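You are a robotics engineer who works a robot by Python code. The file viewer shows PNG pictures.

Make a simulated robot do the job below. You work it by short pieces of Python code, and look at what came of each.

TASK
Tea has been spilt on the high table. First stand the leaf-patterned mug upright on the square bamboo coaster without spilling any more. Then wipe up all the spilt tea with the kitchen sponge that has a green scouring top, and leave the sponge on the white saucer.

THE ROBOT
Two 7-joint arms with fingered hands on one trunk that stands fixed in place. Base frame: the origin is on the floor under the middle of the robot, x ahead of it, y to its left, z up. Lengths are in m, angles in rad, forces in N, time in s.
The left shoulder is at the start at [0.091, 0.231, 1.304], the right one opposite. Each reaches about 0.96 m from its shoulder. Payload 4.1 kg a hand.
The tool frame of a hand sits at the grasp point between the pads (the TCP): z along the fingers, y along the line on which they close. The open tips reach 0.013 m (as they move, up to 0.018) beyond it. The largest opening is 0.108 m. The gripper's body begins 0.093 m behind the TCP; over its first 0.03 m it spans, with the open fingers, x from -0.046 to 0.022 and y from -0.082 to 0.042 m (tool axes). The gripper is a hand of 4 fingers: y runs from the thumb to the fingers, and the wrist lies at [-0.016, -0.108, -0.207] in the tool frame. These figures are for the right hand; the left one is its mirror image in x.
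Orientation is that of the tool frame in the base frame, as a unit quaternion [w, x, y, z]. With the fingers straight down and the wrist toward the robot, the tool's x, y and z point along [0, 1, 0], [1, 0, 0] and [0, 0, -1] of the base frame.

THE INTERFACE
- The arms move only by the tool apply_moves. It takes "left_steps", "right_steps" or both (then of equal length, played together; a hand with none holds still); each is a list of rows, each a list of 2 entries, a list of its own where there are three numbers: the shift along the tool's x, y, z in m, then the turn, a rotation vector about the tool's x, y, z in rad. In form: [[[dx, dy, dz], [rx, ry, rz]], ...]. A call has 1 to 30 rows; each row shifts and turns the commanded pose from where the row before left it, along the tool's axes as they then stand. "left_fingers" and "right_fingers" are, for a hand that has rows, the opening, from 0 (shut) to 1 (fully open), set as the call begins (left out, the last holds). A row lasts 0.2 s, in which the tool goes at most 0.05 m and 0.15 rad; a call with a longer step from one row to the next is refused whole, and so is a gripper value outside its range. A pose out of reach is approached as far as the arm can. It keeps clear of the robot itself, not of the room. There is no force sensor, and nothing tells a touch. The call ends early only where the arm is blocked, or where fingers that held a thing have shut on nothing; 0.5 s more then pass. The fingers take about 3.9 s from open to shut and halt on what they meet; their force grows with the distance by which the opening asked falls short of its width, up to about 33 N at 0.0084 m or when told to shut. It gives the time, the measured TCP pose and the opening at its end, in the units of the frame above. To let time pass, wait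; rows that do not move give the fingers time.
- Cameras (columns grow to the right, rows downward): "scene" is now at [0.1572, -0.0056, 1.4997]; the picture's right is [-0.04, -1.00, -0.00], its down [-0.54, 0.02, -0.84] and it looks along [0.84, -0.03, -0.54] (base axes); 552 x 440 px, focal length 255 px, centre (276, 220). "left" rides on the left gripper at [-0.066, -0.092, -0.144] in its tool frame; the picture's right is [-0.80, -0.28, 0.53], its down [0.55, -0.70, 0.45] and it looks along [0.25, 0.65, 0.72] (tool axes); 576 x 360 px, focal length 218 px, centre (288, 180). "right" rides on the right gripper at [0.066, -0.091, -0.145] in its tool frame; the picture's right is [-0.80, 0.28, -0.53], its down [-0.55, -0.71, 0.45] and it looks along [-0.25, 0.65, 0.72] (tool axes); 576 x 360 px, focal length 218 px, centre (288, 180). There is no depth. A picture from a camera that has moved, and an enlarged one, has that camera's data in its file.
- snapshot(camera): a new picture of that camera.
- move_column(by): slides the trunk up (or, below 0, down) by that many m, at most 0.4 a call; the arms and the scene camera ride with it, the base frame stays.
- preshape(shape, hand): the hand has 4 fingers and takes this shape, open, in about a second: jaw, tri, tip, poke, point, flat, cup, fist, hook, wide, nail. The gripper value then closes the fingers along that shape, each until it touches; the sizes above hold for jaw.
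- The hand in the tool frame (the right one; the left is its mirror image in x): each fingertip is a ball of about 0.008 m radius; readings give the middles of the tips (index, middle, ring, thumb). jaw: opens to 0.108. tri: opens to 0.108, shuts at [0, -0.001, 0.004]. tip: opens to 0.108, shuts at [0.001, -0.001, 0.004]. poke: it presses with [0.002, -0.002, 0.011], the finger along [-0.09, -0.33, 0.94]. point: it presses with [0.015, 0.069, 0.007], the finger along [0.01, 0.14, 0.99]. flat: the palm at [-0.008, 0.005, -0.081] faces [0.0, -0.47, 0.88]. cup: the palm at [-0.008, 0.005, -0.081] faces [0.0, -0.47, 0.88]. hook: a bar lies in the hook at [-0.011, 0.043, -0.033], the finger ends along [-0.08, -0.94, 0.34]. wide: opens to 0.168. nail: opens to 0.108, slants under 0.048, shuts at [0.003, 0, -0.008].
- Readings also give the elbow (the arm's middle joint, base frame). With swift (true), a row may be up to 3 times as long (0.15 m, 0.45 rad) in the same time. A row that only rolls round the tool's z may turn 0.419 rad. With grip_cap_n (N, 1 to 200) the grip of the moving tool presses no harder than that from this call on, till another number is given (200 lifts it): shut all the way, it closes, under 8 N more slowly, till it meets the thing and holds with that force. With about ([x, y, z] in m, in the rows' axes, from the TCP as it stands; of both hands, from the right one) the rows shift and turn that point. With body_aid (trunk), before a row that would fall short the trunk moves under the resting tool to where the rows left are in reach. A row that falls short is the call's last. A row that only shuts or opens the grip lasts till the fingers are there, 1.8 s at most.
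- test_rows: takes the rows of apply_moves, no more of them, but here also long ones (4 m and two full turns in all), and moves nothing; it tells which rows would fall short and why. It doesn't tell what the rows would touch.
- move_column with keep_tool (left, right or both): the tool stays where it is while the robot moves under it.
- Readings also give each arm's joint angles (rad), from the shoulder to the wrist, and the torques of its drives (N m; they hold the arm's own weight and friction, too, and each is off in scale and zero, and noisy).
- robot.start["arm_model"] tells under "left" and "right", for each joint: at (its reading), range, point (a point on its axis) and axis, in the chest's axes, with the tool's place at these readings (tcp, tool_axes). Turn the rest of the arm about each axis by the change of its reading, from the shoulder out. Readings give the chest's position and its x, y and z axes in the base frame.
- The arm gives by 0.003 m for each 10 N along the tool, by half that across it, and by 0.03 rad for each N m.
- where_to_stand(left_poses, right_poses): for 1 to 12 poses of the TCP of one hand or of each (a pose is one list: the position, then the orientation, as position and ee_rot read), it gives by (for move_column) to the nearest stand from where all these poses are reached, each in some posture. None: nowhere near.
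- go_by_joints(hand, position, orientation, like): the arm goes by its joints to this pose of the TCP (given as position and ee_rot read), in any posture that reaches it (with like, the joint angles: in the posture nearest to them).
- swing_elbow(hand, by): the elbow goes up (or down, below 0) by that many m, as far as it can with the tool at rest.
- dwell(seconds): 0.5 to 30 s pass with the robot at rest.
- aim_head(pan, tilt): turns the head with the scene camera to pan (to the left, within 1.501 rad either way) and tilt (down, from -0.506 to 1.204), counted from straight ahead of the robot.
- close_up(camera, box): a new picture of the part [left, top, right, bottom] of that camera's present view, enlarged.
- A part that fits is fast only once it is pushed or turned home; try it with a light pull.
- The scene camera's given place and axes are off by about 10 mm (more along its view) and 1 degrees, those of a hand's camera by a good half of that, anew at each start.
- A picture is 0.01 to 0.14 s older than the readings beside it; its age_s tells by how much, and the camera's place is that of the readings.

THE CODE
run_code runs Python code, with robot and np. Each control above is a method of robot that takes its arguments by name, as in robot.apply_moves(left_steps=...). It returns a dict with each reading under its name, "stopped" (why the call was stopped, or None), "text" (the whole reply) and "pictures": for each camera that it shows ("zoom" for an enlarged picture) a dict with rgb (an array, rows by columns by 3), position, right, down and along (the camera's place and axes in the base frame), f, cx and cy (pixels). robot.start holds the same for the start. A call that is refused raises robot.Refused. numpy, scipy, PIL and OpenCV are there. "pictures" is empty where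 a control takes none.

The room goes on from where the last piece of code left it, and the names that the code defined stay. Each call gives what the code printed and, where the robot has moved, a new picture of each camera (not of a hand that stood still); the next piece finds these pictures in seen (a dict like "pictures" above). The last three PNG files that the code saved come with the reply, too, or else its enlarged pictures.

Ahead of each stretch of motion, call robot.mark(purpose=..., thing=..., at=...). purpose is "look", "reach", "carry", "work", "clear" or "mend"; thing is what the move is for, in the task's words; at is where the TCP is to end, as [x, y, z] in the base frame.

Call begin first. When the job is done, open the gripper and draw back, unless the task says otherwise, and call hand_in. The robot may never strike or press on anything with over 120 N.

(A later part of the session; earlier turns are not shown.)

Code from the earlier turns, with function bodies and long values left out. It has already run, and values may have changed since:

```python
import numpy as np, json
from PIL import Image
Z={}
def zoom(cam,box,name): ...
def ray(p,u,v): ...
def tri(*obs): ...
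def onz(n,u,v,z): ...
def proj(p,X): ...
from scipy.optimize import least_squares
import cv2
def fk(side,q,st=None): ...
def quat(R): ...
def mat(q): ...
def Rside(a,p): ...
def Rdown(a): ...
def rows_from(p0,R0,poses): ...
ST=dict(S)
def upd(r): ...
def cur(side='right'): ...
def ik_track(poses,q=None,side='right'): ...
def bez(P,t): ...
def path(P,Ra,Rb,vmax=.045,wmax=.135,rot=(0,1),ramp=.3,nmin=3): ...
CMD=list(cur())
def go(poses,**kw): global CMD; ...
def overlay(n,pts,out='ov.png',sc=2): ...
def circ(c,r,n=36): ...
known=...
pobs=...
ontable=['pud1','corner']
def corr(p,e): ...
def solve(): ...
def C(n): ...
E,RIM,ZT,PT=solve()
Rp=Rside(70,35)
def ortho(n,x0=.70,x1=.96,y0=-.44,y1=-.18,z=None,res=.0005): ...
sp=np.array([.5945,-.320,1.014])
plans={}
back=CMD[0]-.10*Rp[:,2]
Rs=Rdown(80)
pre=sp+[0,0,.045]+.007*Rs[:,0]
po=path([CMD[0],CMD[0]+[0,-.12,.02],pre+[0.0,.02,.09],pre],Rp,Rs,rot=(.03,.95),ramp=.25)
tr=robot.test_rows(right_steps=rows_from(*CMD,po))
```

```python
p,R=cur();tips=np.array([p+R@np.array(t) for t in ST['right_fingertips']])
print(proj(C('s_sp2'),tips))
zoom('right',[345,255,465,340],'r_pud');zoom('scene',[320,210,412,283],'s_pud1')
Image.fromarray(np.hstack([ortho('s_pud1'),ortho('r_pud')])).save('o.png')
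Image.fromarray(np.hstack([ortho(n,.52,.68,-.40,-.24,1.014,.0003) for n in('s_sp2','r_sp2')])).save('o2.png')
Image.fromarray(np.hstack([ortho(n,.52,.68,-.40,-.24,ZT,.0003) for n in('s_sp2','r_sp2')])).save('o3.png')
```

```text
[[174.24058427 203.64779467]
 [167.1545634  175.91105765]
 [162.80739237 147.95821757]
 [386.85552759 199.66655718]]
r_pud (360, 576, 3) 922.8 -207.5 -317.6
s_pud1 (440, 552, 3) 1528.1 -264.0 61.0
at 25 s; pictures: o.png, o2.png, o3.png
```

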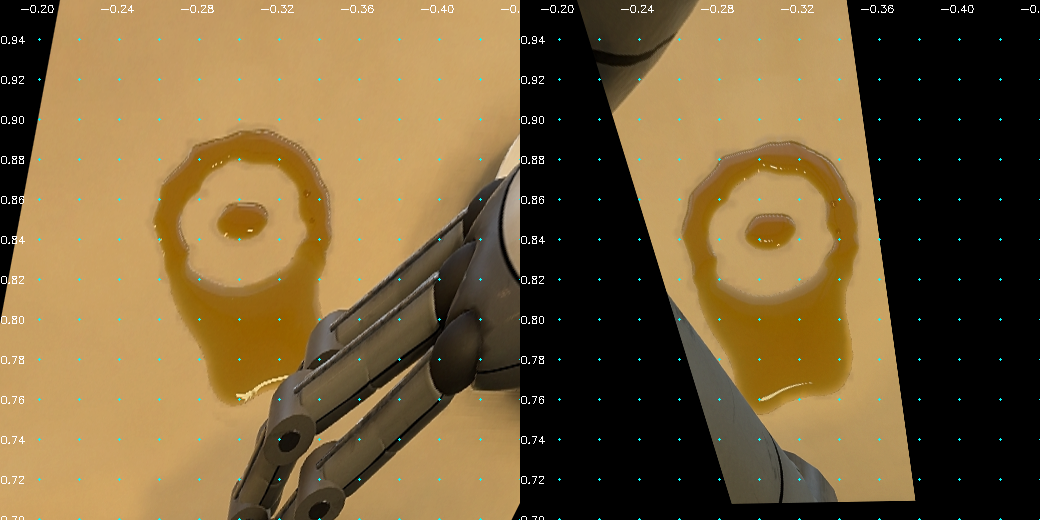

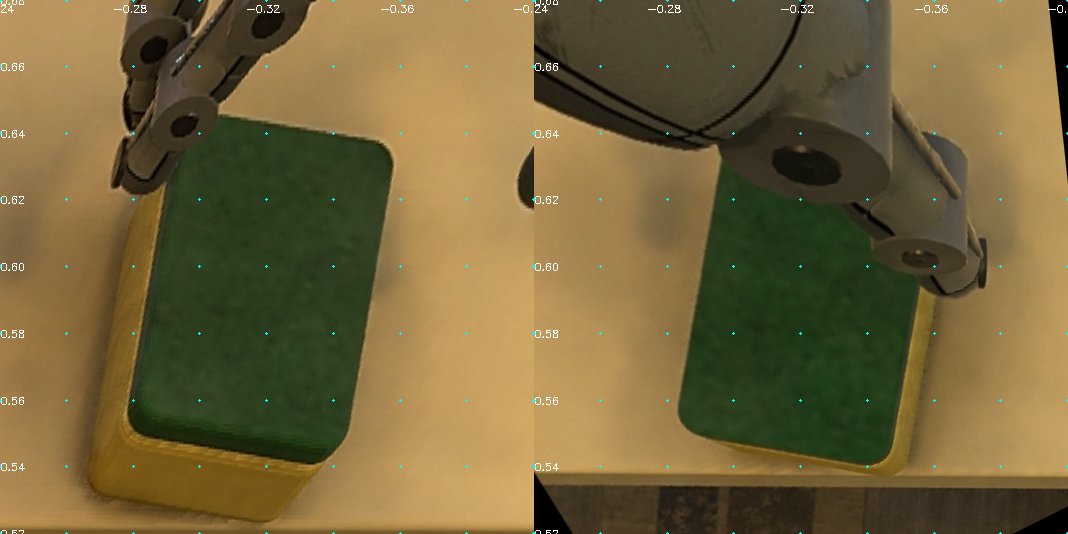

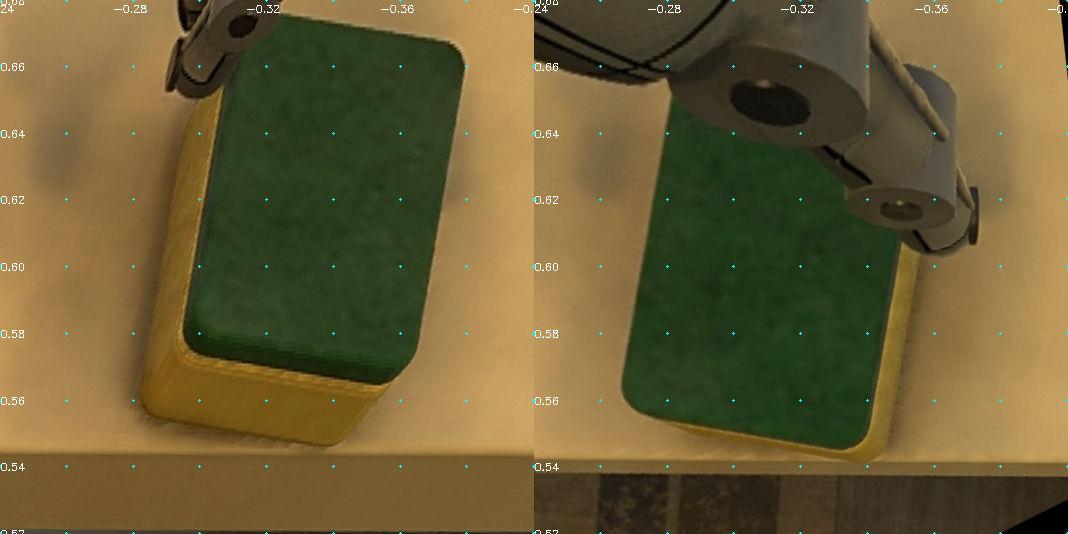

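```python
def ob(n,x,y,z): return (n,*proj(C(n),np.array([x,y,z]))[0])
pobs['dot']=[ob('s_pud1',.8495,-.3018,ZT),ob('l_pud',.852,-.3003,ZT),ob('r_pud',.8445,-.3052,ZT)]
pobs['spot']=[ob('s_pud1',.863,-.3335,ZT),ob('l_pud',.8658,-.332,ZT),ob('r_pud',.858,-.3372,ZT)]
pobs['sNR2']=[ob('s_sp2',.5455,-.3385,ZT),ob('r_sp2',.541,-.3415,ZT)]
pobs['sNR'].append(ob('r_sp2',.5425,-.345,1.014));pobs['sNL'].append(ob('r_sp2',.553,-.2845,1.014))
ontable+=['dot','spot']
known+=[('s_sp2',170,197,tips[0]),('s_sp2',380,195,tips[3])]
E,RIM,ZT,PT=solve()
Image.fromarray(np.hstack([ortho('s_pud1'),ortho('r_pud')])).save('o.png')
Image.fromarray(np.hstack([ortho(n,.52,.68,-.40,-.24,ZT+.03,.0004) for n in('s_sp2','r_sp','r_sp2')])).save('o2.png')
```

```text
cost 18.037145027095537 218
[[ 0.0055  0.0072 -0.0071  0.0074  0.0034 -0.0082]
 [ 0.0041 -0.0005  0.007   0.0009 -0.004  -0.0096]
 [-0.006   0.0021 -0.0066  0.0002  0.0053  0.002 ]]
rim [ 0.8523 -0.3042  1.08    0.0407] [0.0019 0.0008 0.0016 0.0004] zt 0.9812 0.0021
pud1 [ 0.7598 -0.2956  0.9815]
corner [ 1.7556 -0.6741  0.9812]
sa [ 0.8201 -0.4842  0.9884]
cFR [0.7017 0.1297 0.9908]
cNR [0.559  0.1529 0.9888]
cNL [0.5831 0.2939 0.9835]
sFL [ 0.644  -0.2989  1.0123]
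sFR [ 0.6332 -0.3582  1.014 ]
sNR [ 0.5448 -0.3432  1.0111]
sNL [ 0.5554 -0.2834  1.0106]
hr [ 0.8546 -0.2613  1.0662]
dot [ 0.8521 -0.3029  0.9812]
spot [ 0.8661 -0.335   0.9811]
sNR2 [ 0.5434 -0.3407  0.9831]
at 25 s; pictures: o.png, o2.png
```

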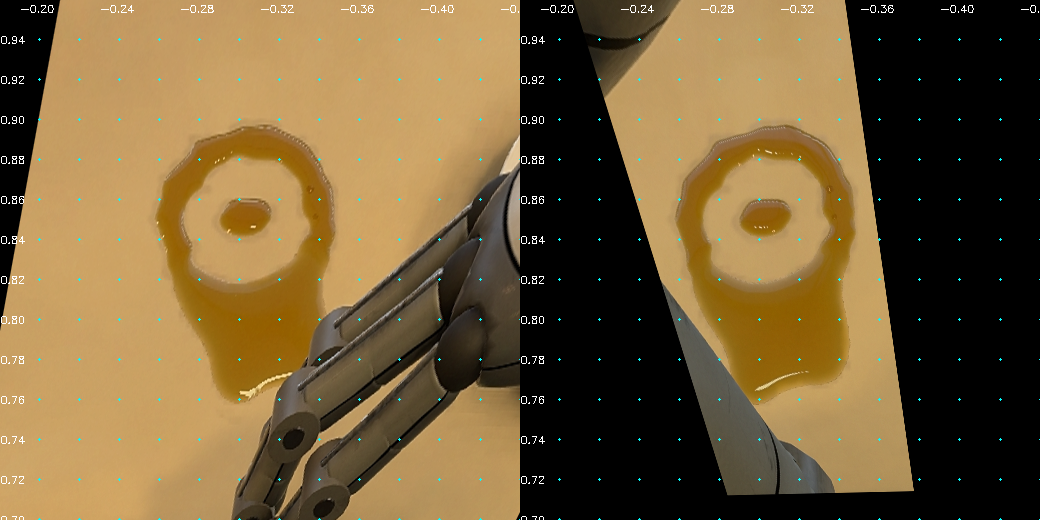

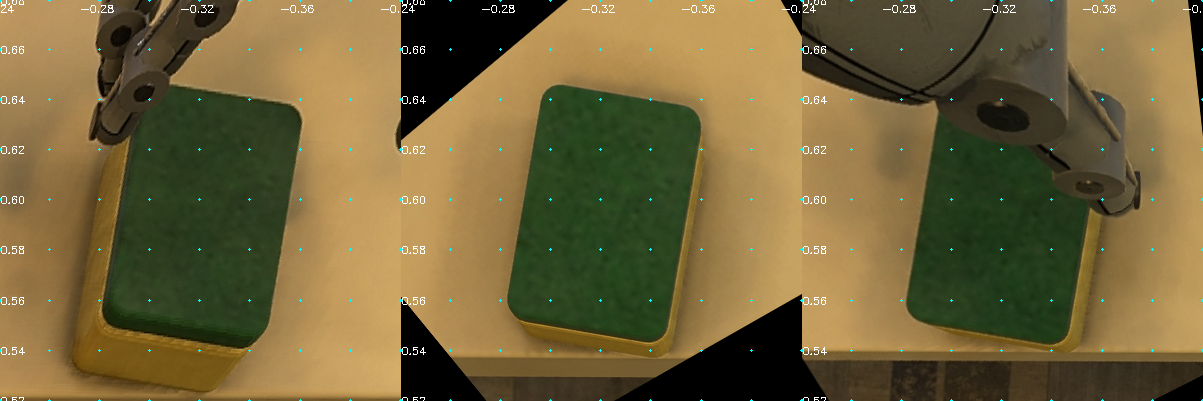

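```python
sp=np.array([.5945,-.3215,1.003]);tg=sp+.007*Rs[:,0]
p,R=cur();t=CMD[0]+tg-p
robot.mark(purpose='reach',thing='kitchen sponge with a green scouring top',at=tg.tolist())
r=go(path([CMD[0],t+[0,0,.02],t],Rs,Rs,vmax=.02),right_fingers=.8)
print(ST['right_joint torques'])
r=go([(t,Rs)],right_fingers=0.,grip_cap_n=20)
print(ST['right_fingertips'],ST['right_joint torques'])
zoom('right',[170,160,450,360],'r_sp3');zoom('scene',[335,235,455,330],'s_sp3');
```

```text
rows 4 stopped None pos [ 0.5881 -0.3207  1.0011] err [-0.0008  0.0018  0.0005] rot err [0.0042 0.0016 0.0043] gap 0.0878 elbow [0.2763, -0.5721, 1.2771] t 26.2
[19.75, 13.11, 11.08, 1.73, -0.19, 0.48, 0.09]
rows 1 stopped None pos [ 0.5874 -0.3215  1.0026] err [-0.0015  0.001   0.002 ] rot err [0.     0.     0.0043] gap 0.0073 elbow [0.2771, -0.5714, 1.2762] t 30.7
[[0.0084, -0.0018, 0.0033], [-0.0103, 0.0001, 0.0037], [-0.0266, 0.002, 0.001], [-0.003, -0.034, 0.003]] [19.09, 12.42, 9.86, 1.47, -0.14, 0.18, 0.1]
r_sp3 (360, 576, 3) 392.2 248.4 36.0
s_sp3 (440, 552, 3) 1171.6 -271.4 -67.5
at 31 s; pictures: scene, right, r_sp3.png, s_sp3.png
```

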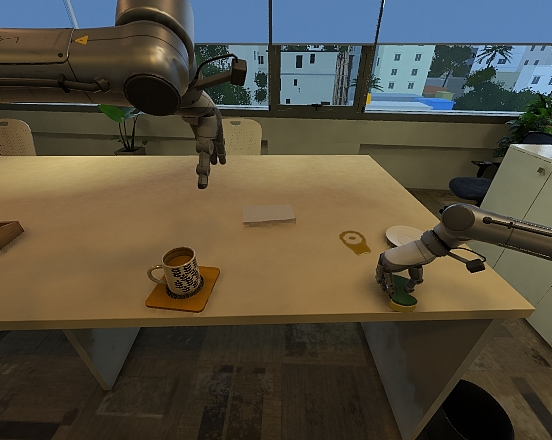

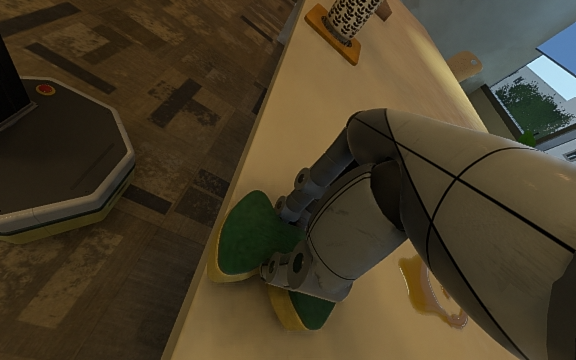

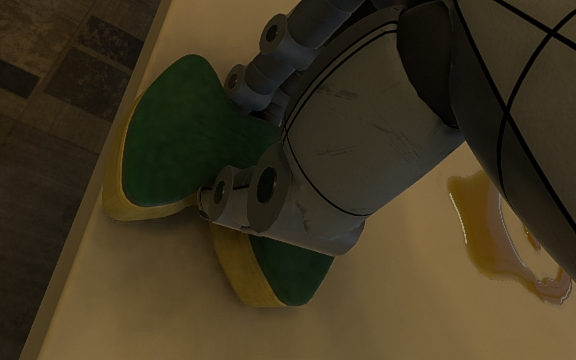

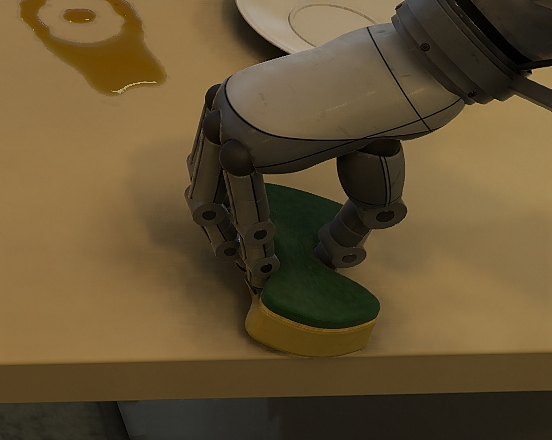

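```python
r=go([(CMD[0],Rs)],right_fingers=0.44)
print(ST['right_fingertips'],ST['right_joint torques'])
zoom('right',[170,160,450,360],'r_sp4');zoom('scene',[335,235,455,330],'s_sp4');
Image.fromarray(np.hstack([ortho(n,.52,.68,-.40,-.24,ZT+.03,.0003) for n in('s_sp4','r_sp4')])).save('o2.png')
```

```text
rows 1 stopped None pos [ 0.5874 -0.3216  1.0013] err [-0.0015  0.0009  0.0007] rot err [0.0022 0.0018 0.0043] gap 0.0508 elbow [0.2754, -0.5699, 1.2769] t 32.0
[[0.0086, 0.0368, 0.0034], [-0.0095, 0.0378, 0.0044], [-0.0282, 0.036, -0.0002], [-0.0015, -0.0269, 0.0017]] [19.86, 13.2, 10.97, 1.29, -0.13, 0.37, 0.11]
r_sp4 (360, 576, 3) 392.2 248.4 36.0
s_sp4 (440, 552, 3) 1171.6 -271.4 -67.5
at 33 s; pictures: scene, right, r_sp4.png, s_sp4.png, o2.png
```

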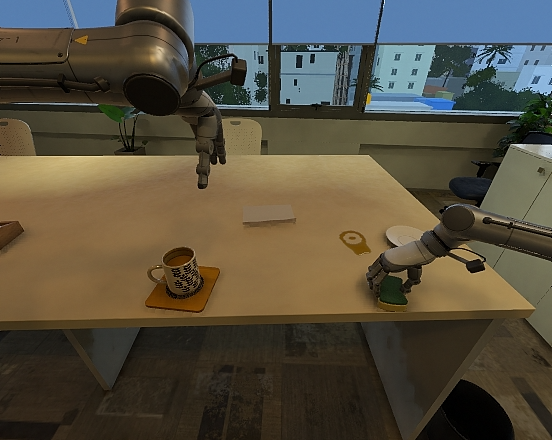

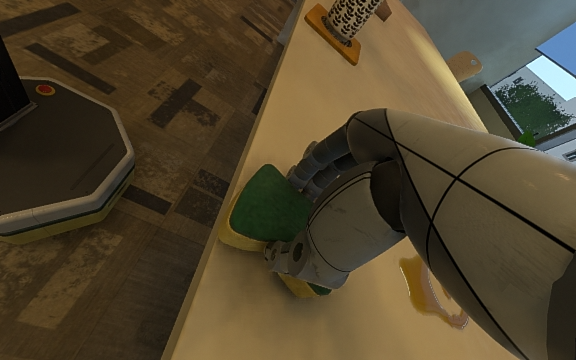

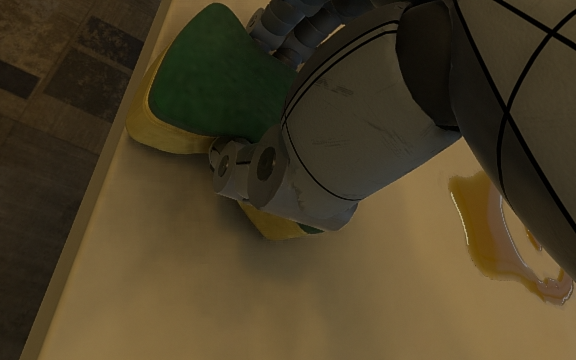

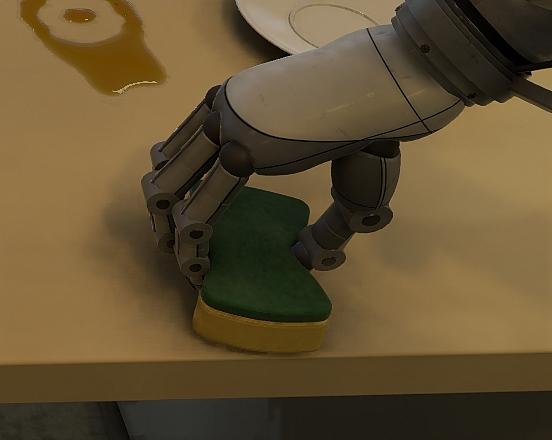

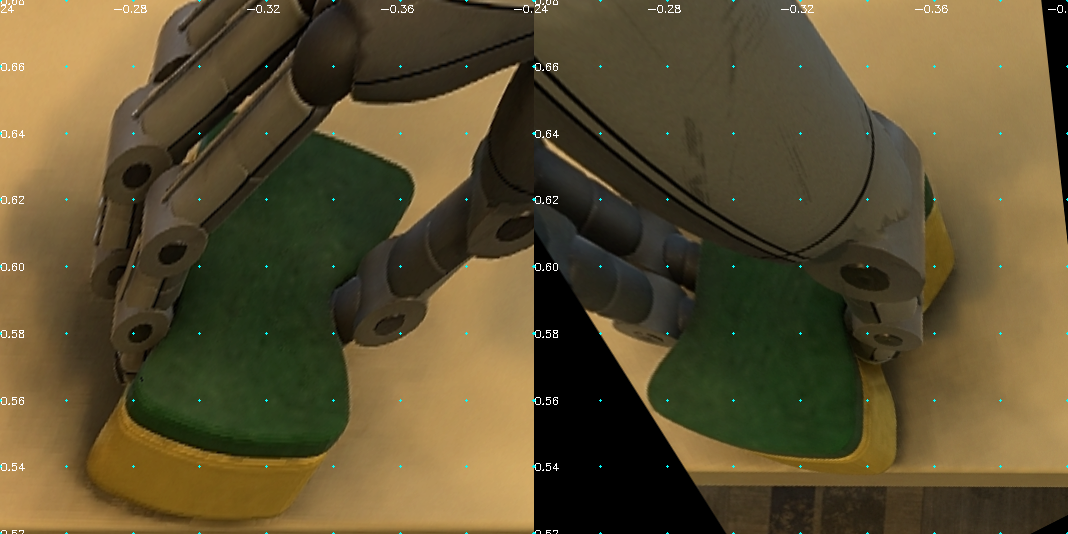

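```python
SG=cur();spt=np.array([-.006,.004,0])
Rw=Rdown(4)
off=cur()[0]-CMD[0]
tg=np.array([.895,-.303,1.018])-Rw@spt;t=tg-off
robot.mark(purpose='carry',thing='kitchen sponge with a green scouring top',at=tg.tolist())
po=path([CMD[0],CMD[0]+[0,0,.07],CMD[0]+[.03,0,.06],t+[-.02,0,.04],t],Rs,Rw,rot=(.1,.92),vmax=.04)
tr=robot.test_rows(right_steps=rows_from(*CMD,po+[(t-[0,0,.025],Rw)]));print(tr['text'])
if 'every row' in tr['text']:
    r=go(po)
    print(ST['right_fingertips'],ST['right_joint angles'],ST['right_joint torques'])
    zoom('right',[170,140,450,360],'r_w0');zoom('scene',[305,195,397,268],'s_w0');zoom('left',[425,40,545,120],'l_w0');
```

```text
every row is in reach
right fingertips at the last pose, as now bent (base frame): [[0.922, -0.286, 0.99], [0.923, -0.304, 0.99], [0.921, -0.322, 0.993], [0.864, -0.3, 0.991]]
rows 16 stopped None pos [ 0.8926 -0.2956  1.0179] err [0.0005 0.0026 0.0006] rot err [ 0.0002 -0.0057  0.0023] gap 0.0429 elbow [0.4427, -0.3879, 1.25] t 37.5
[[0.0084, 0.0319, 0.0049], [-0.0096, 0.032, 0.0056], [-0.0287, 0.0284, 0.0009], [-0.0028, -0.0302, 0.0041]] [1.314, 0.731, -1.286, 0.953, 1.225, -0.848, 0.539] [30.7, 10.58, 8.26, 1.27, -1.07, 0.66, 0.12]
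r_w0 (360, 576, 3) 356.5 252.0 65.5
s_w0 (440, 552, 3) 1528.1 -174.0 151.0
l_w0 (360, 576, 3) 980.4 -598.5 630.0
at 37 s; pictures: scene, right, r_w0.png, s_w0.png, l_w0.png
```

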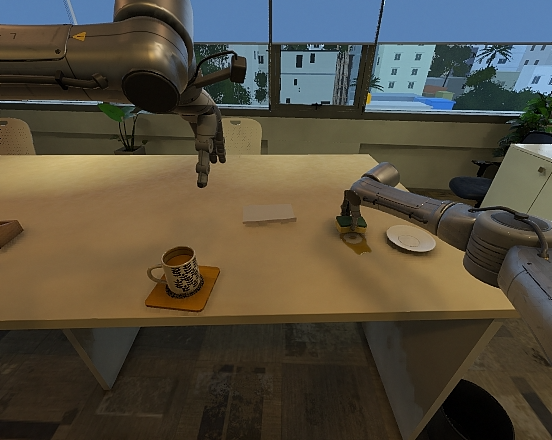

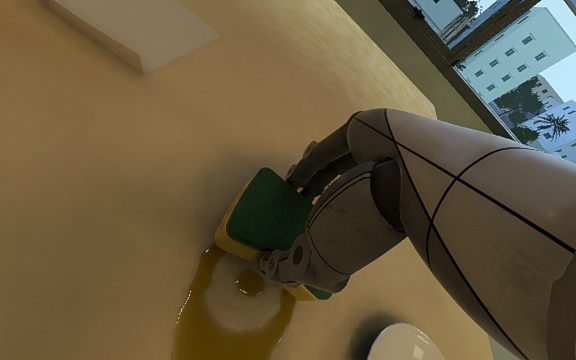

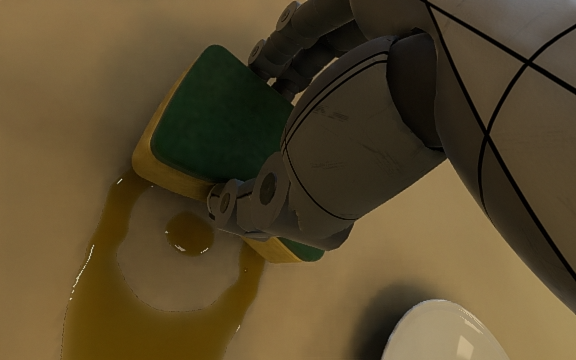

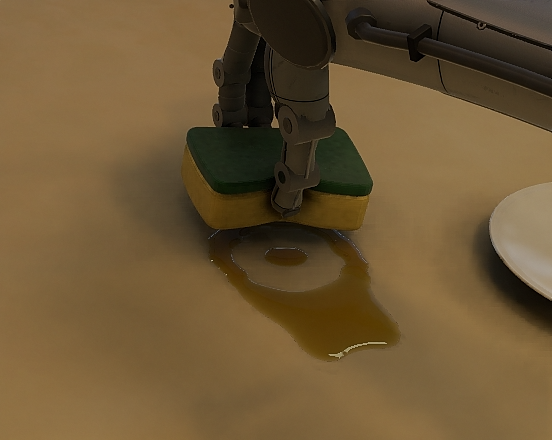

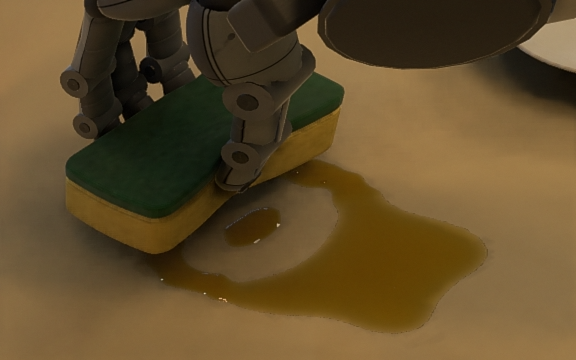

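```python
def T(*o): return tri(*[(C(n),u,v) for n,u,v in o])
print('FL top',T(('s_w0',189,131),('l_w0',67,165),('r_w0',217,46)))
print('NL top',T(('s_w0',216,184),('l_w0',157,208),('r_w0',154,152)))
print('NR top',T(('s_w0',370,185),('l_w0',342,92),('r_w0',320,259)))
print('NL bot',T(('s_w0',213,228),('l_w0',157,253),('r_w0',133,168)))
print('NR bot',T(('s_w0',359,229),('l_w0',331,146)))
print('FL bot',T(('s_w0',182,175),('l_w0',67,208)))
Image.fromarray(np.hstack([ortho(n,.80,.97,-.39,-.22,ZT+.046,.0004) for n in('s_w0','l_w0','r_w0')])).save('o2.png')
```

```text
FL top (array([ 0.9206, -0.2569,  1.0254]), [0.0009, 0.0009, 0.0011])
NL top (array([ 0.8587, -0.2577,  1.0282]), [0.0012, 0.002, 0.0015])
NR top (array([ 0.861 , -0.3462,  1.024 ]), [0.0002, 0.0003, 0.0005])
NL bot (array([ 0.8597, -0.2592,  0.9972]), [0.001, 0.0014, 0.0008])
NR bot (array([ 0.861 , -0.3456,  0.9932]), [0.0002, 0.0002])
FL bot (array([ 0.9244, -0.2587,  0.9912]), [0.001, 0.001])
at 37 s; pictures: o2.png
```

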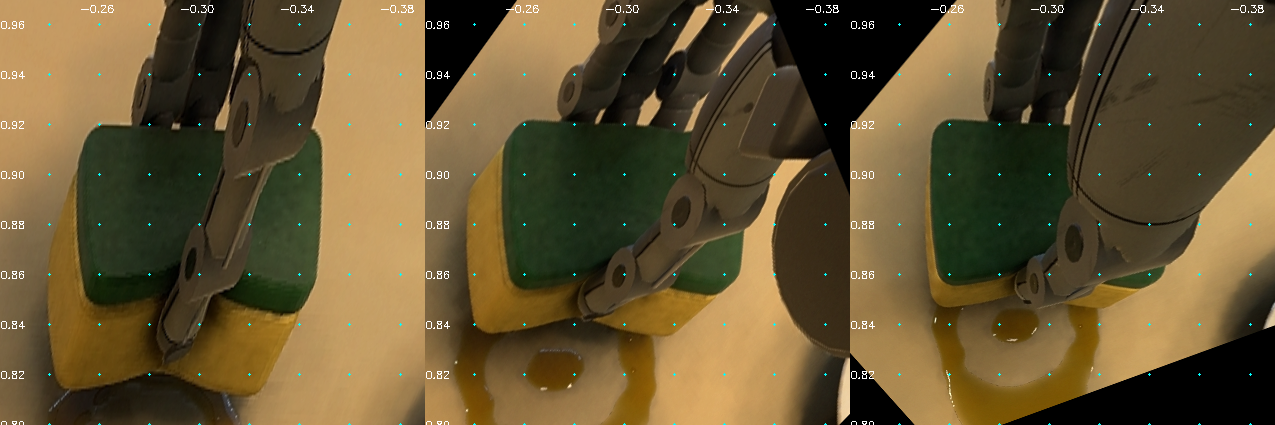

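```python
p,R=cur();off=p-CMD[0]
a=np.array([.891,-.297,.9995])-off;b=np.array([.825,-.297,.9995])-off
robot.mark(purpose='work',thing='spilt tea',at=[.745,-.297,.9995])
po=path([CMD[0],a],Rw,Rw,vmax=.009)+path([a,b],Rw,Rw,vmax=.007,ramp=.15)
r=go(po)
print(ST['right_fingertips'],ST['right_joint torques'])
zoom('right',[170,140,450,360],'r_w1');zoom('scene',[310,205,402,278],'s_w1');zoom('left',[430,45,550,125],'l_w1');
```

```text
rows 14 stopped None pos [ 0.8234 -0.2967  1.0012] err [-0.0011  0.0029  0.0023] rot err [-0.0012 -0.0071  0.0023] gap 0.0434 elbow [0.3999, -0.4585, 1.2488] t 40.5
[[0.0084, 0.0319, 0.0049], [-0.0096, 0.032, 0.0056], [-0.0287, 0.0284, 0.0009], [-0.0028, -0.0302, 0.0041]] [26.14, 10.08, 9.71, 1.01, -0.71, 0.2, 0.04]
r_w1 (360, 576, 3) 356.5 252.0 65.5
s_w1 (440, 552, 3) 1528.1 -204.0 91.0
l_w1 (360, 576, 3) 980.4 -621.0 607.5
at 41 s; pictures: scene, right, r_w1.png, s_w1.png, l_w1.png
```

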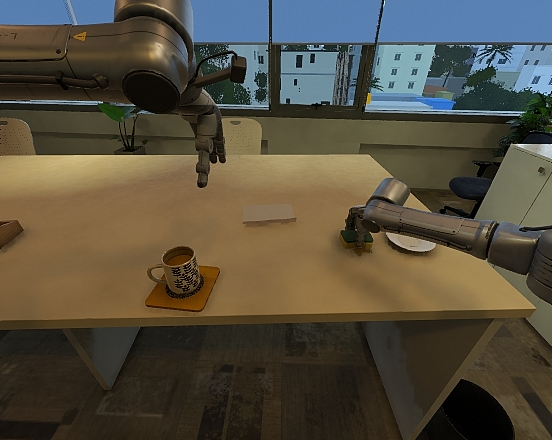

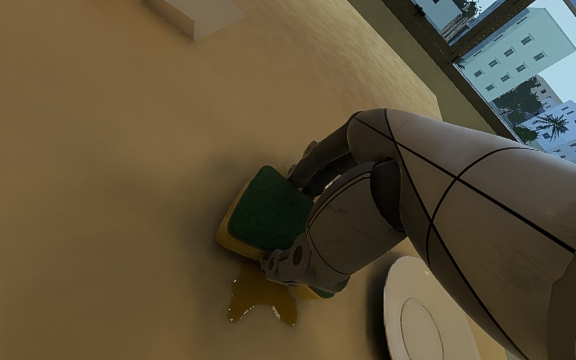

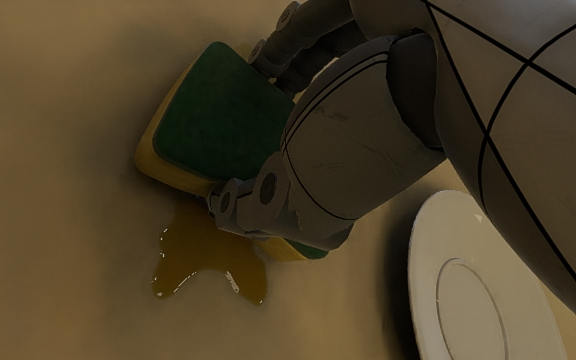

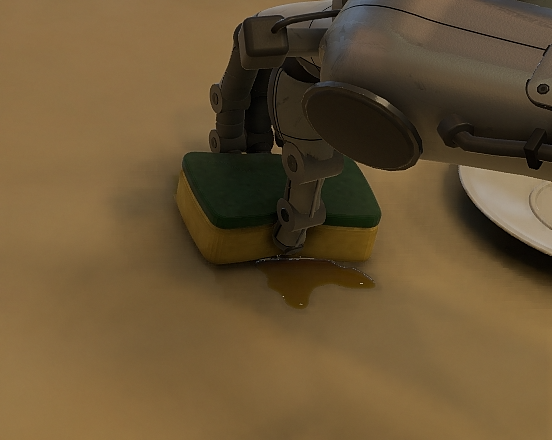

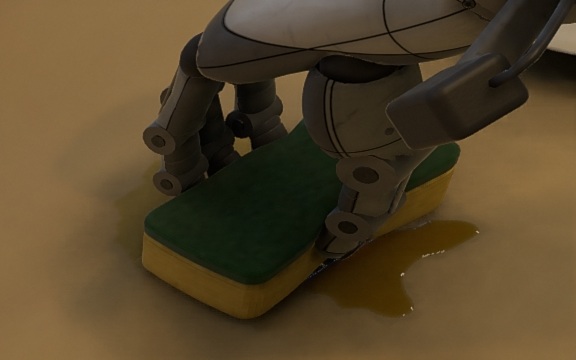

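```python
p,R=cur();off=p-CMD[0]
b=np.array([.738,-.305,.9995])-off
m=np.array([.80,-.301,.999])-off
r=go(path([CMD[0],m,b],Rw,Rw,vmax=.0065,ramp=.15))
print(ST['right_fingertips'],ST['right_joint torques'])
zoom('right',[170,70,450,340],'r_w2');zoom('scene',[315,212,407,285],'s_w2');zoom('left',[435,50,555,130],'l_w2');
Image.fromarray(np.hstack([ortho(n) for n in('s_w2','l_w2')])).save('o.png')
```

```text
rows 15 stopped None pos [ 0.7374 -0.3048  0.9996] err [-0.0017  0.0031  0.0024] rot err [-0.0012 -0.0071  0.0023] gap 0.0434 elbow [0.3471, -0.5203, 1.254] t 43.8
[[0.0084, 0.0319, 0.0049], [-0.0096, 0.032, 0.0056], [-0.0287, 0.0284, 0.0009], [-0.0021, -0.03, 0.0037]] [21.69, 10.34, 9.69, 2.01, -0.57, 0.09, 0.06]
r_w2 (360, 576, 3) 290.5 258.7 146.7
s_w2 (440, 552, 3) 1528.1 -234.0 49.0
l_w2 (360, 576, 3) 980.4 -643.5 585.0
at 44 s; pictures: scene, right, s_w2.png, l_w2.png, o.png
```

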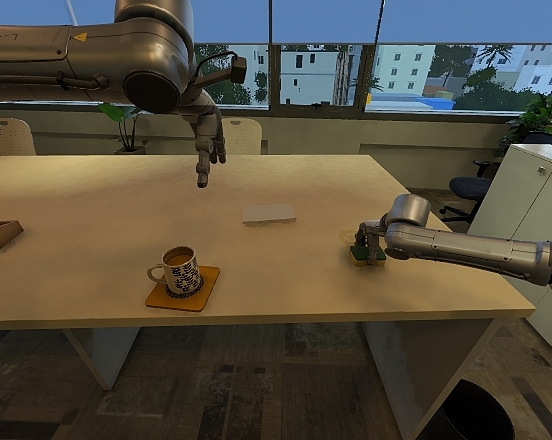

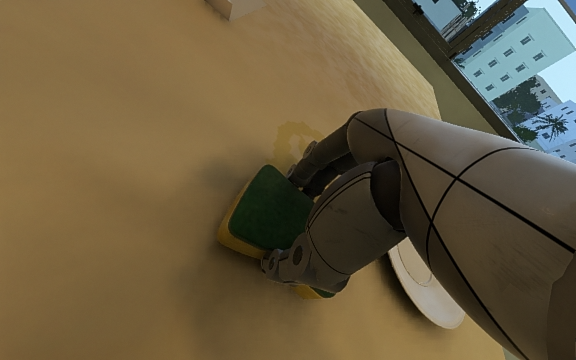

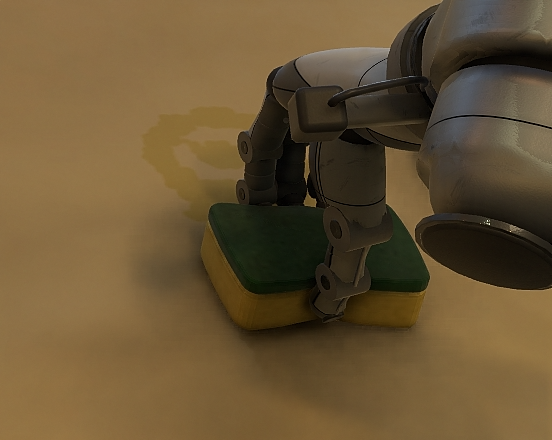

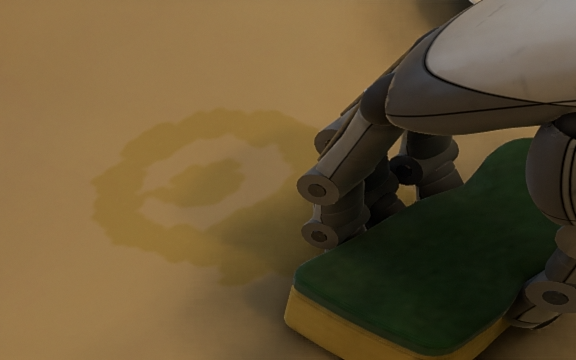

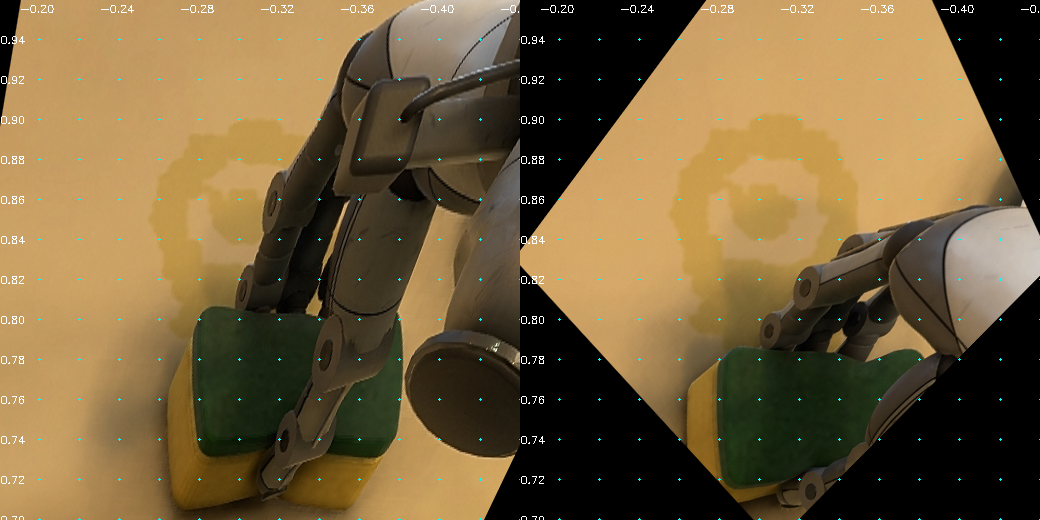

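```python
def poly(P,step=.012,rad=.012):
    P=[np.array(p,float) for p in P];Q=[P[0]]
    for a,b,c in zip(P[:-2],P[1:-1],P[2:]):
        r1=min(rad,np.linalg.norm(a-b)/2);r2=min(rad,np.linalg.norm(c-b)/2)
        s=b+(a-b)/np.linalg.norm(a-b)*r1;e=b+(c-b)/np.linalg.norm(c-b)*r2
        Q+=[bez([s,b,e],t) for t in np.linspace(0,1,8)]
    Q=np.array(Q+[P[-1]]);L=np.r_[0,np.cumsum(np.linalg.norm(np.diff(Q,axis=0),axis=1))]
    n=int(np.ceil(L[-1]/step));s=np.linspace(0,L[-1],n+1)[1:]
    return [np.array([np.interp(u,L,Q[:,k]) for k in range(3)]) for u in s]
p,R=cur();off=p-CMD[0];zw=.9985
W=[[.76,-.279,zw],[.897,-.277,zw],[.897,-.317,zw],[.742,-.319,zw]]
robot.mark(purpose='work',thing='spilt tea',at=W[-1])
po=[(x,Rw) for x in poly([CMD[0]]+[np.array(w)-off for w in W],step=.0125)]
print(len(po),robot.test_rows(right_steps=rows_from(*CMD,po))['text'])
r=go(po)
print(ST['right_fingertips'],ST['right_joint torques'])
zoom('right',[170,70,450,340],'r_w3');zoom('scene',[315,212,407,285],'s_w3');zoom('left',[435,50,555,130],'l_w3');
Image.fromarray(np.hstack([ortho(n) for n in('s_w3','l_w3')])).save('o.png')
```

```text
29 every row is in reach
right fingertips at the last pose, as now bent (base frame): [[0.774, -0.31, 0.992], [0.775, -0.328, 0.992], [0.773, -0.346, 0.996], [0.713, -0.324, 0.993]]
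rows 29 stopped None pos [ 0.744  -0.32    0.9991] err [0.0003 0.0021 0.003 ] rot err [-0.0025 -0.0086  0.0023] gap 0.0441 elbow [0.3437, -0.5216, 1.2575] t 50.0
[[0.0084, 0.0319, 0.0049], [-0.0101, 0.0327, 0.0037], [-0.0287, 0.0284, 0.0009], [-0.0019, -0.0299, 0.002]] [22.27, 10.05, 9.34, 1.6, -0.51, 0.04, 0.05]
r_w3 (360, 576, 3) 290.5 258.7 146.7
s_w3 (440, 552, 3) 1528.1 -234.0 49.0
l_w3 (360, 576, 3) 980.4 -643.5 585.0
at 50 s; pictures: scene, right, s_w3.png, l_w3.png, o.png
```

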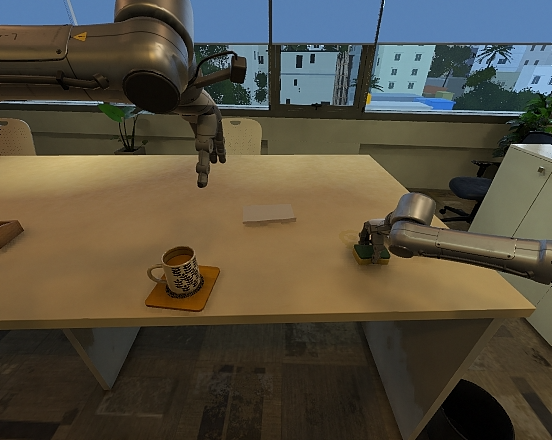

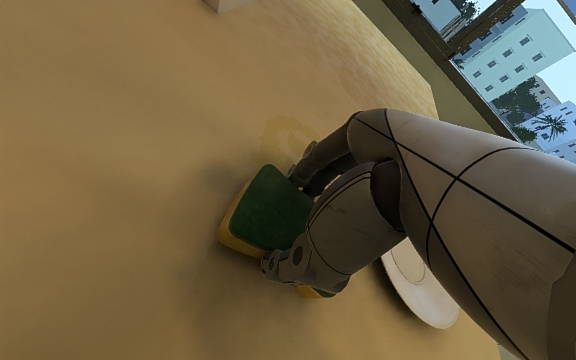

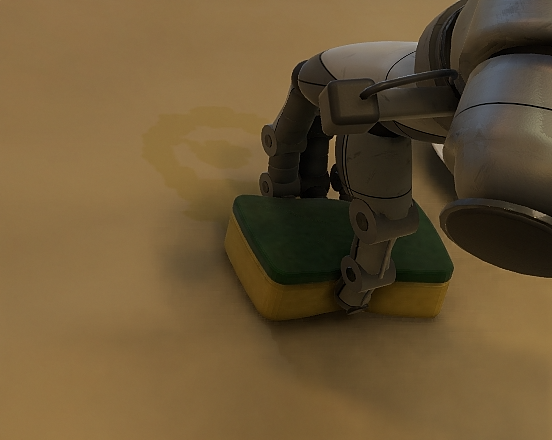

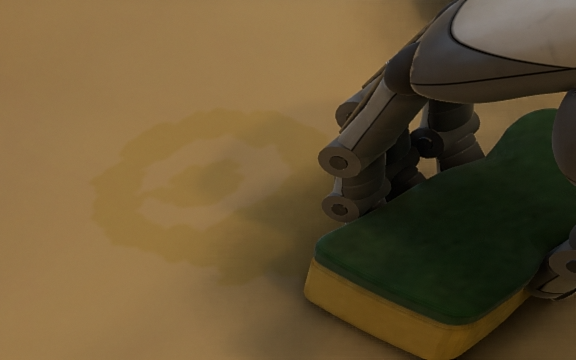

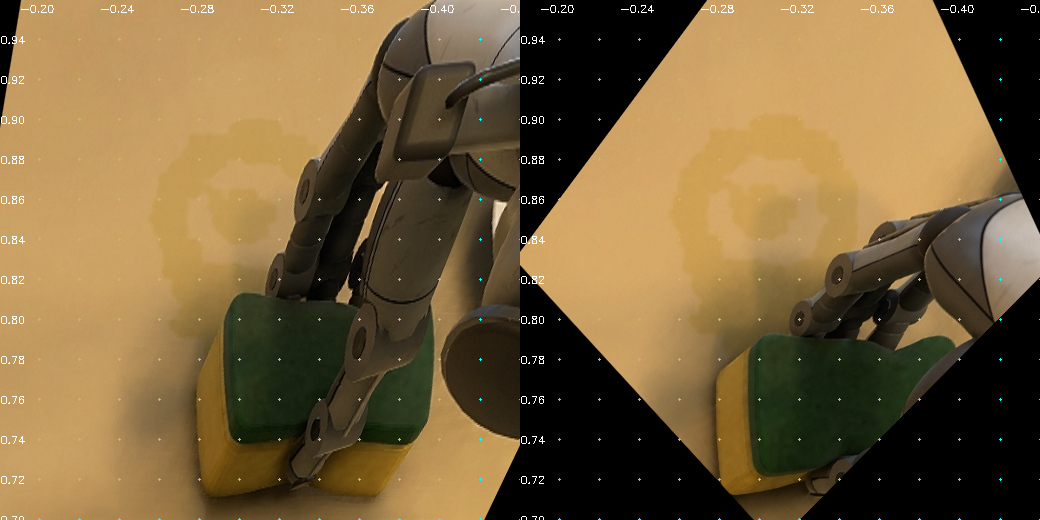

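```python
def oraw(n,x0=.70,x1=.96,y0=-.44,y1=-.18,res=.0005):
    xs=np.arange(x1,x0,-res);ys=np.arange(y1,y0,-res);X,Y=np.meshgrid(xs,ys,indexing='ij')
    uv=proj(C(n),np.stack([X.ravel(),Y.ravel(),np.full(X.size,ZT)],1)).astype(np.float32)-.5
    return cv2.remap(Z[n]['rgb'].astype(np.float32),uv[:,0].reshape(X.shape),uv[:,1].reshape(X.shape),cv2.INTER_LINEAR)
def film(n):
    im=cv2.GaussianBlur(oraw(n),(0,0),2.5);q=im[...,2]/(im[...,0]+1e-3)
    at=lambda x,y:q[int((.96-x)/.0005),int((-.18-y)/.0005)]
    ref=np.mean([at(.91,-.27),at(.86,-.245),at(.915,-.31)])
    print(n,round(float(ref),3),[round(float(1-at(x,y)/ref),3) for x,y in[(.85,-.263),(.87,-.268),(.885,-.285),(.893,-.305),(.885,-.327),(.86,-.342),(.852,-.302),(.81,-.275),(.80,-.30),(.78,-.30),(.78,-.33)]])
    v=np.clip((1-q/ref)/.35*200+40,0,255).astype(np.uint8);return cv2.applyColorMap(v,cv2.COLORMAP_VIRIDIS)[...,::-1]
film('l_pud');film('s_pud')
Image.fromarray(np.vstack([np.hstack([film(n) for n in('l_w2','l_w3')]),np.hstack([film(n) for n in('s_w2','s_w3')])])).save('f.png')
```

```text
l_pud 0.488 [0.947, 0.945, 0.944, 0.914, 0.935, 0.914, 0.98, 0.81, 0.962, 0.952, 0.92]
s_pud 0.505 [0.908, 0.743, 0.767, 0.582, 0.687, 0.707, 0.837, 0.756, 0.972, 0.886, 0.859]
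l_w2 0.489 [0.224, 0.215, 0.206, 0.224, 0.217, 0.204, 0.176, 0.217, 0.14, -0.291, -0.489]
l_w3 0.489 [0.153, 0.153, 0.141, 0.154, 0.152, 0.095, 0.1, 0.145, 0.101, -0.412, -0.343]
s_w2 0.505 [0.217, 0.213, 0.21, 0.217, 0.193, -0.076, 0.181, 0.239, -0.323, -0.465, -0.313]
s_w3 0.504 [0.156, 0.147, 0.14, 0.153, 0.136, -0.001, 0.121, 0.168, -0.295, -0.484, -0.43]
at 50 s; pictures: f.png
```

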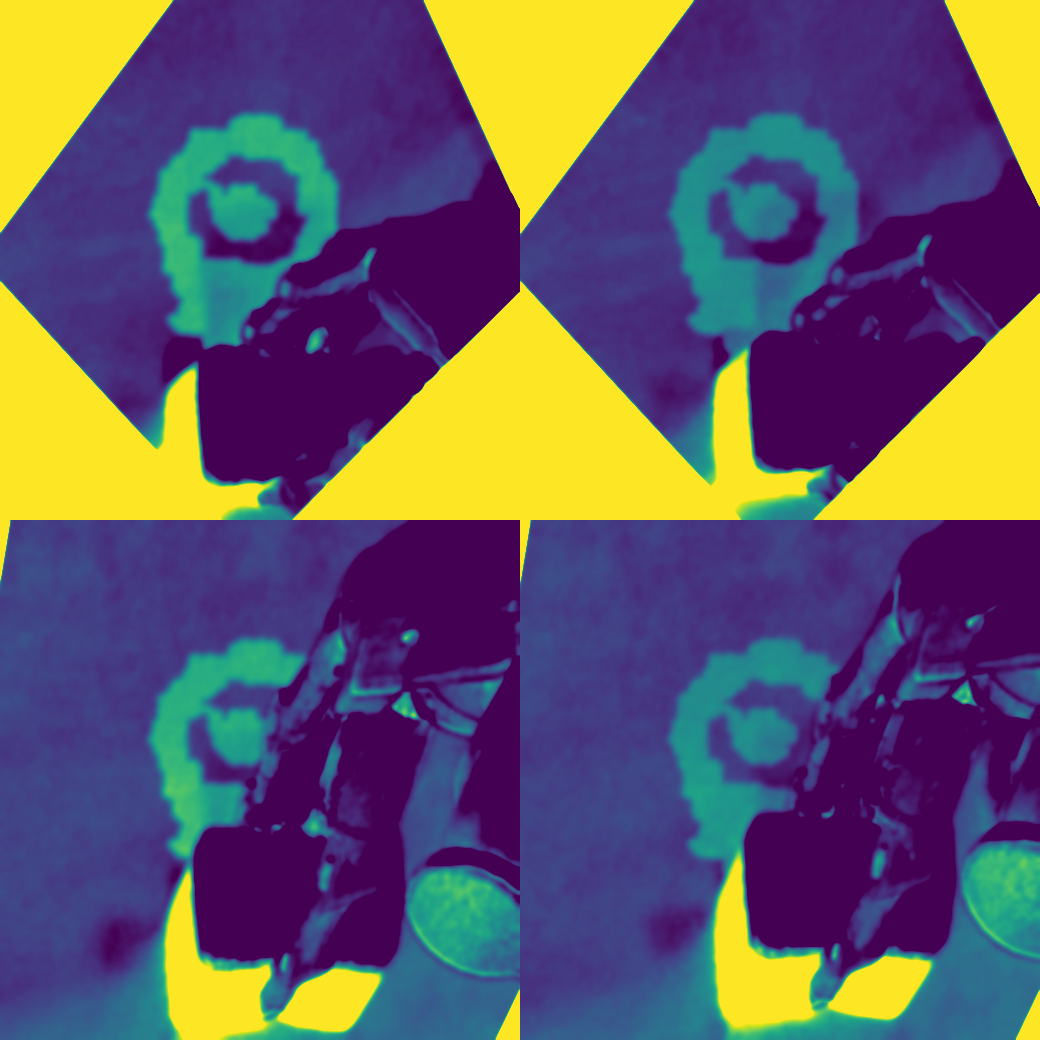

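```python
sap={'s_sa':[(87,178),(110,138),(190,117),(300,132),(400,175),(460,228),(473,268),(440,310),(360,326),(250,306),(150,260),(100,214)],
'r_sa':[(132,140),(150,80),(225,42),(300,62),(370,122),(404,205),(380,282),(310,315),(240,297),(165,235)]}
def f(x): return np.array([np.hypot(*(onz(C(n),u,v,x[2])[:2]-x[:2]))-x[3] for n in sap for u,v in sap[n]])
s=least_squares(f,[.82,-.484,1.0,.075]);SA=s.x;print(SA.round(4),s.fun.std())
p,R=cur();off=p-CMD[0];spt=np.array([-.006,-.002,0])
tg=np.array([SA[0],SA[1],1.034])-Rw@spt;t=tg-off
robot.mark(purpose='carry',thing='kitchen sponge with a green scouring top',at=[float(tg[0]),float(tg[1]),1.016])
po=path([CMD[0],CMD[0]+[0,0,.075],t+[-.02,.04,.035],t+[0,0,.02],t],Rw,Rw,vmax=.033)
print(np.round([x[0] for x in po],3))
tr=robot.test_rows(right_steps=rows_from(*CMD,po+[(t-[0,0,.025],Rw)]));print(tr['text'])
if 'every row' in tr['text'] and np.hypot(SA[0]-.82,SA[1]+.484)<.01 and SA[2]<1.008:
    r=go(po)
    print(ST['right_fingertips'],ST['right_joint torques'])
    zoom('scene',[315,212,407,285],'s_w4');zoom('left',[435,50,555,130],'l_w4');zoom('right',[150,120,450,360],'r_sa1');zoom('scene',[360,190,460,270],'s_sa1');
    Image.fromarray(np.vstack([np.hstack([ortho(n) for n in('s_w4','l_w4')]),np.hstack([film(n) for n in('s_w4','l_w4')])])).save('f.png')
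```

```text
[ 0.8201 -0.4842  1.0022  0.0743] 0.0006461845129378507
[[ 0.744 -0.323  1.005]
 [ 0.748 -0.331  1.026]
 [ 0.758 -0.352  1.044]
 [ 0.771 -0.378  1.053]
 [ 0.785 -0.406  1.057]
 [ 0.798 -0.433  1.056]
 [ 0.811 -0.46   1.05 ]
 [ 0.82  -0.477  1.039]
 [ 0.821 -0.48   1.031]]
every row is in reach
right fingertips at the last pose, as now bent (base frame): [[0.852, -0.468, 1.002], [0.854, -0.486, 1.003], [0.851, -0.504, 1.006], [0.791, -0.482, 1.004]]
rows 9 stopped None pos [ 0.8213 -0.4784  1.0329] err [-0.0001  0.0018  0.0019] rot err [ 0.0001 -0.0028  0.0023] gap 0.0437 elbow [0.3651, -0.5052, 1.2756] t 52.9
[[0.0084, 0.0319, 0.0049], [-0.01, 0.0322, 0.0047], [-0.0287, 0.0284, 0.0009], [-0.0033, -0.0301, 0.0036]] [27.11, 12.13, 9.65, 0.44, -0.92, 0.66, 0.1]
s_w4 (440, 552, 3) 1528.1 -234.0 49.0
l_w4 (360, 576, 3) 980.4 -643.5 585.0
r_sa1 (360, 576, 3) 326.8 270.0 90.0
s_sa1 (440, 552, 3) 1400.8 -461.0 165.0
s_w4 0.505 [0.12, 0.125, 0.111, 0.127, 0.12, 0.134, 0.13, 0.146, 0.169, 0.189, 0.2]
l_w4 0.489 [0.128, 0.118, 0.114, 0.131, 0.124, 0.11, 0.117, 0.119, 0.153, 0.176, 0.195]
at 53 s; pictures: scene, right, r_sa1.png, s_sa1.png, f.png
```

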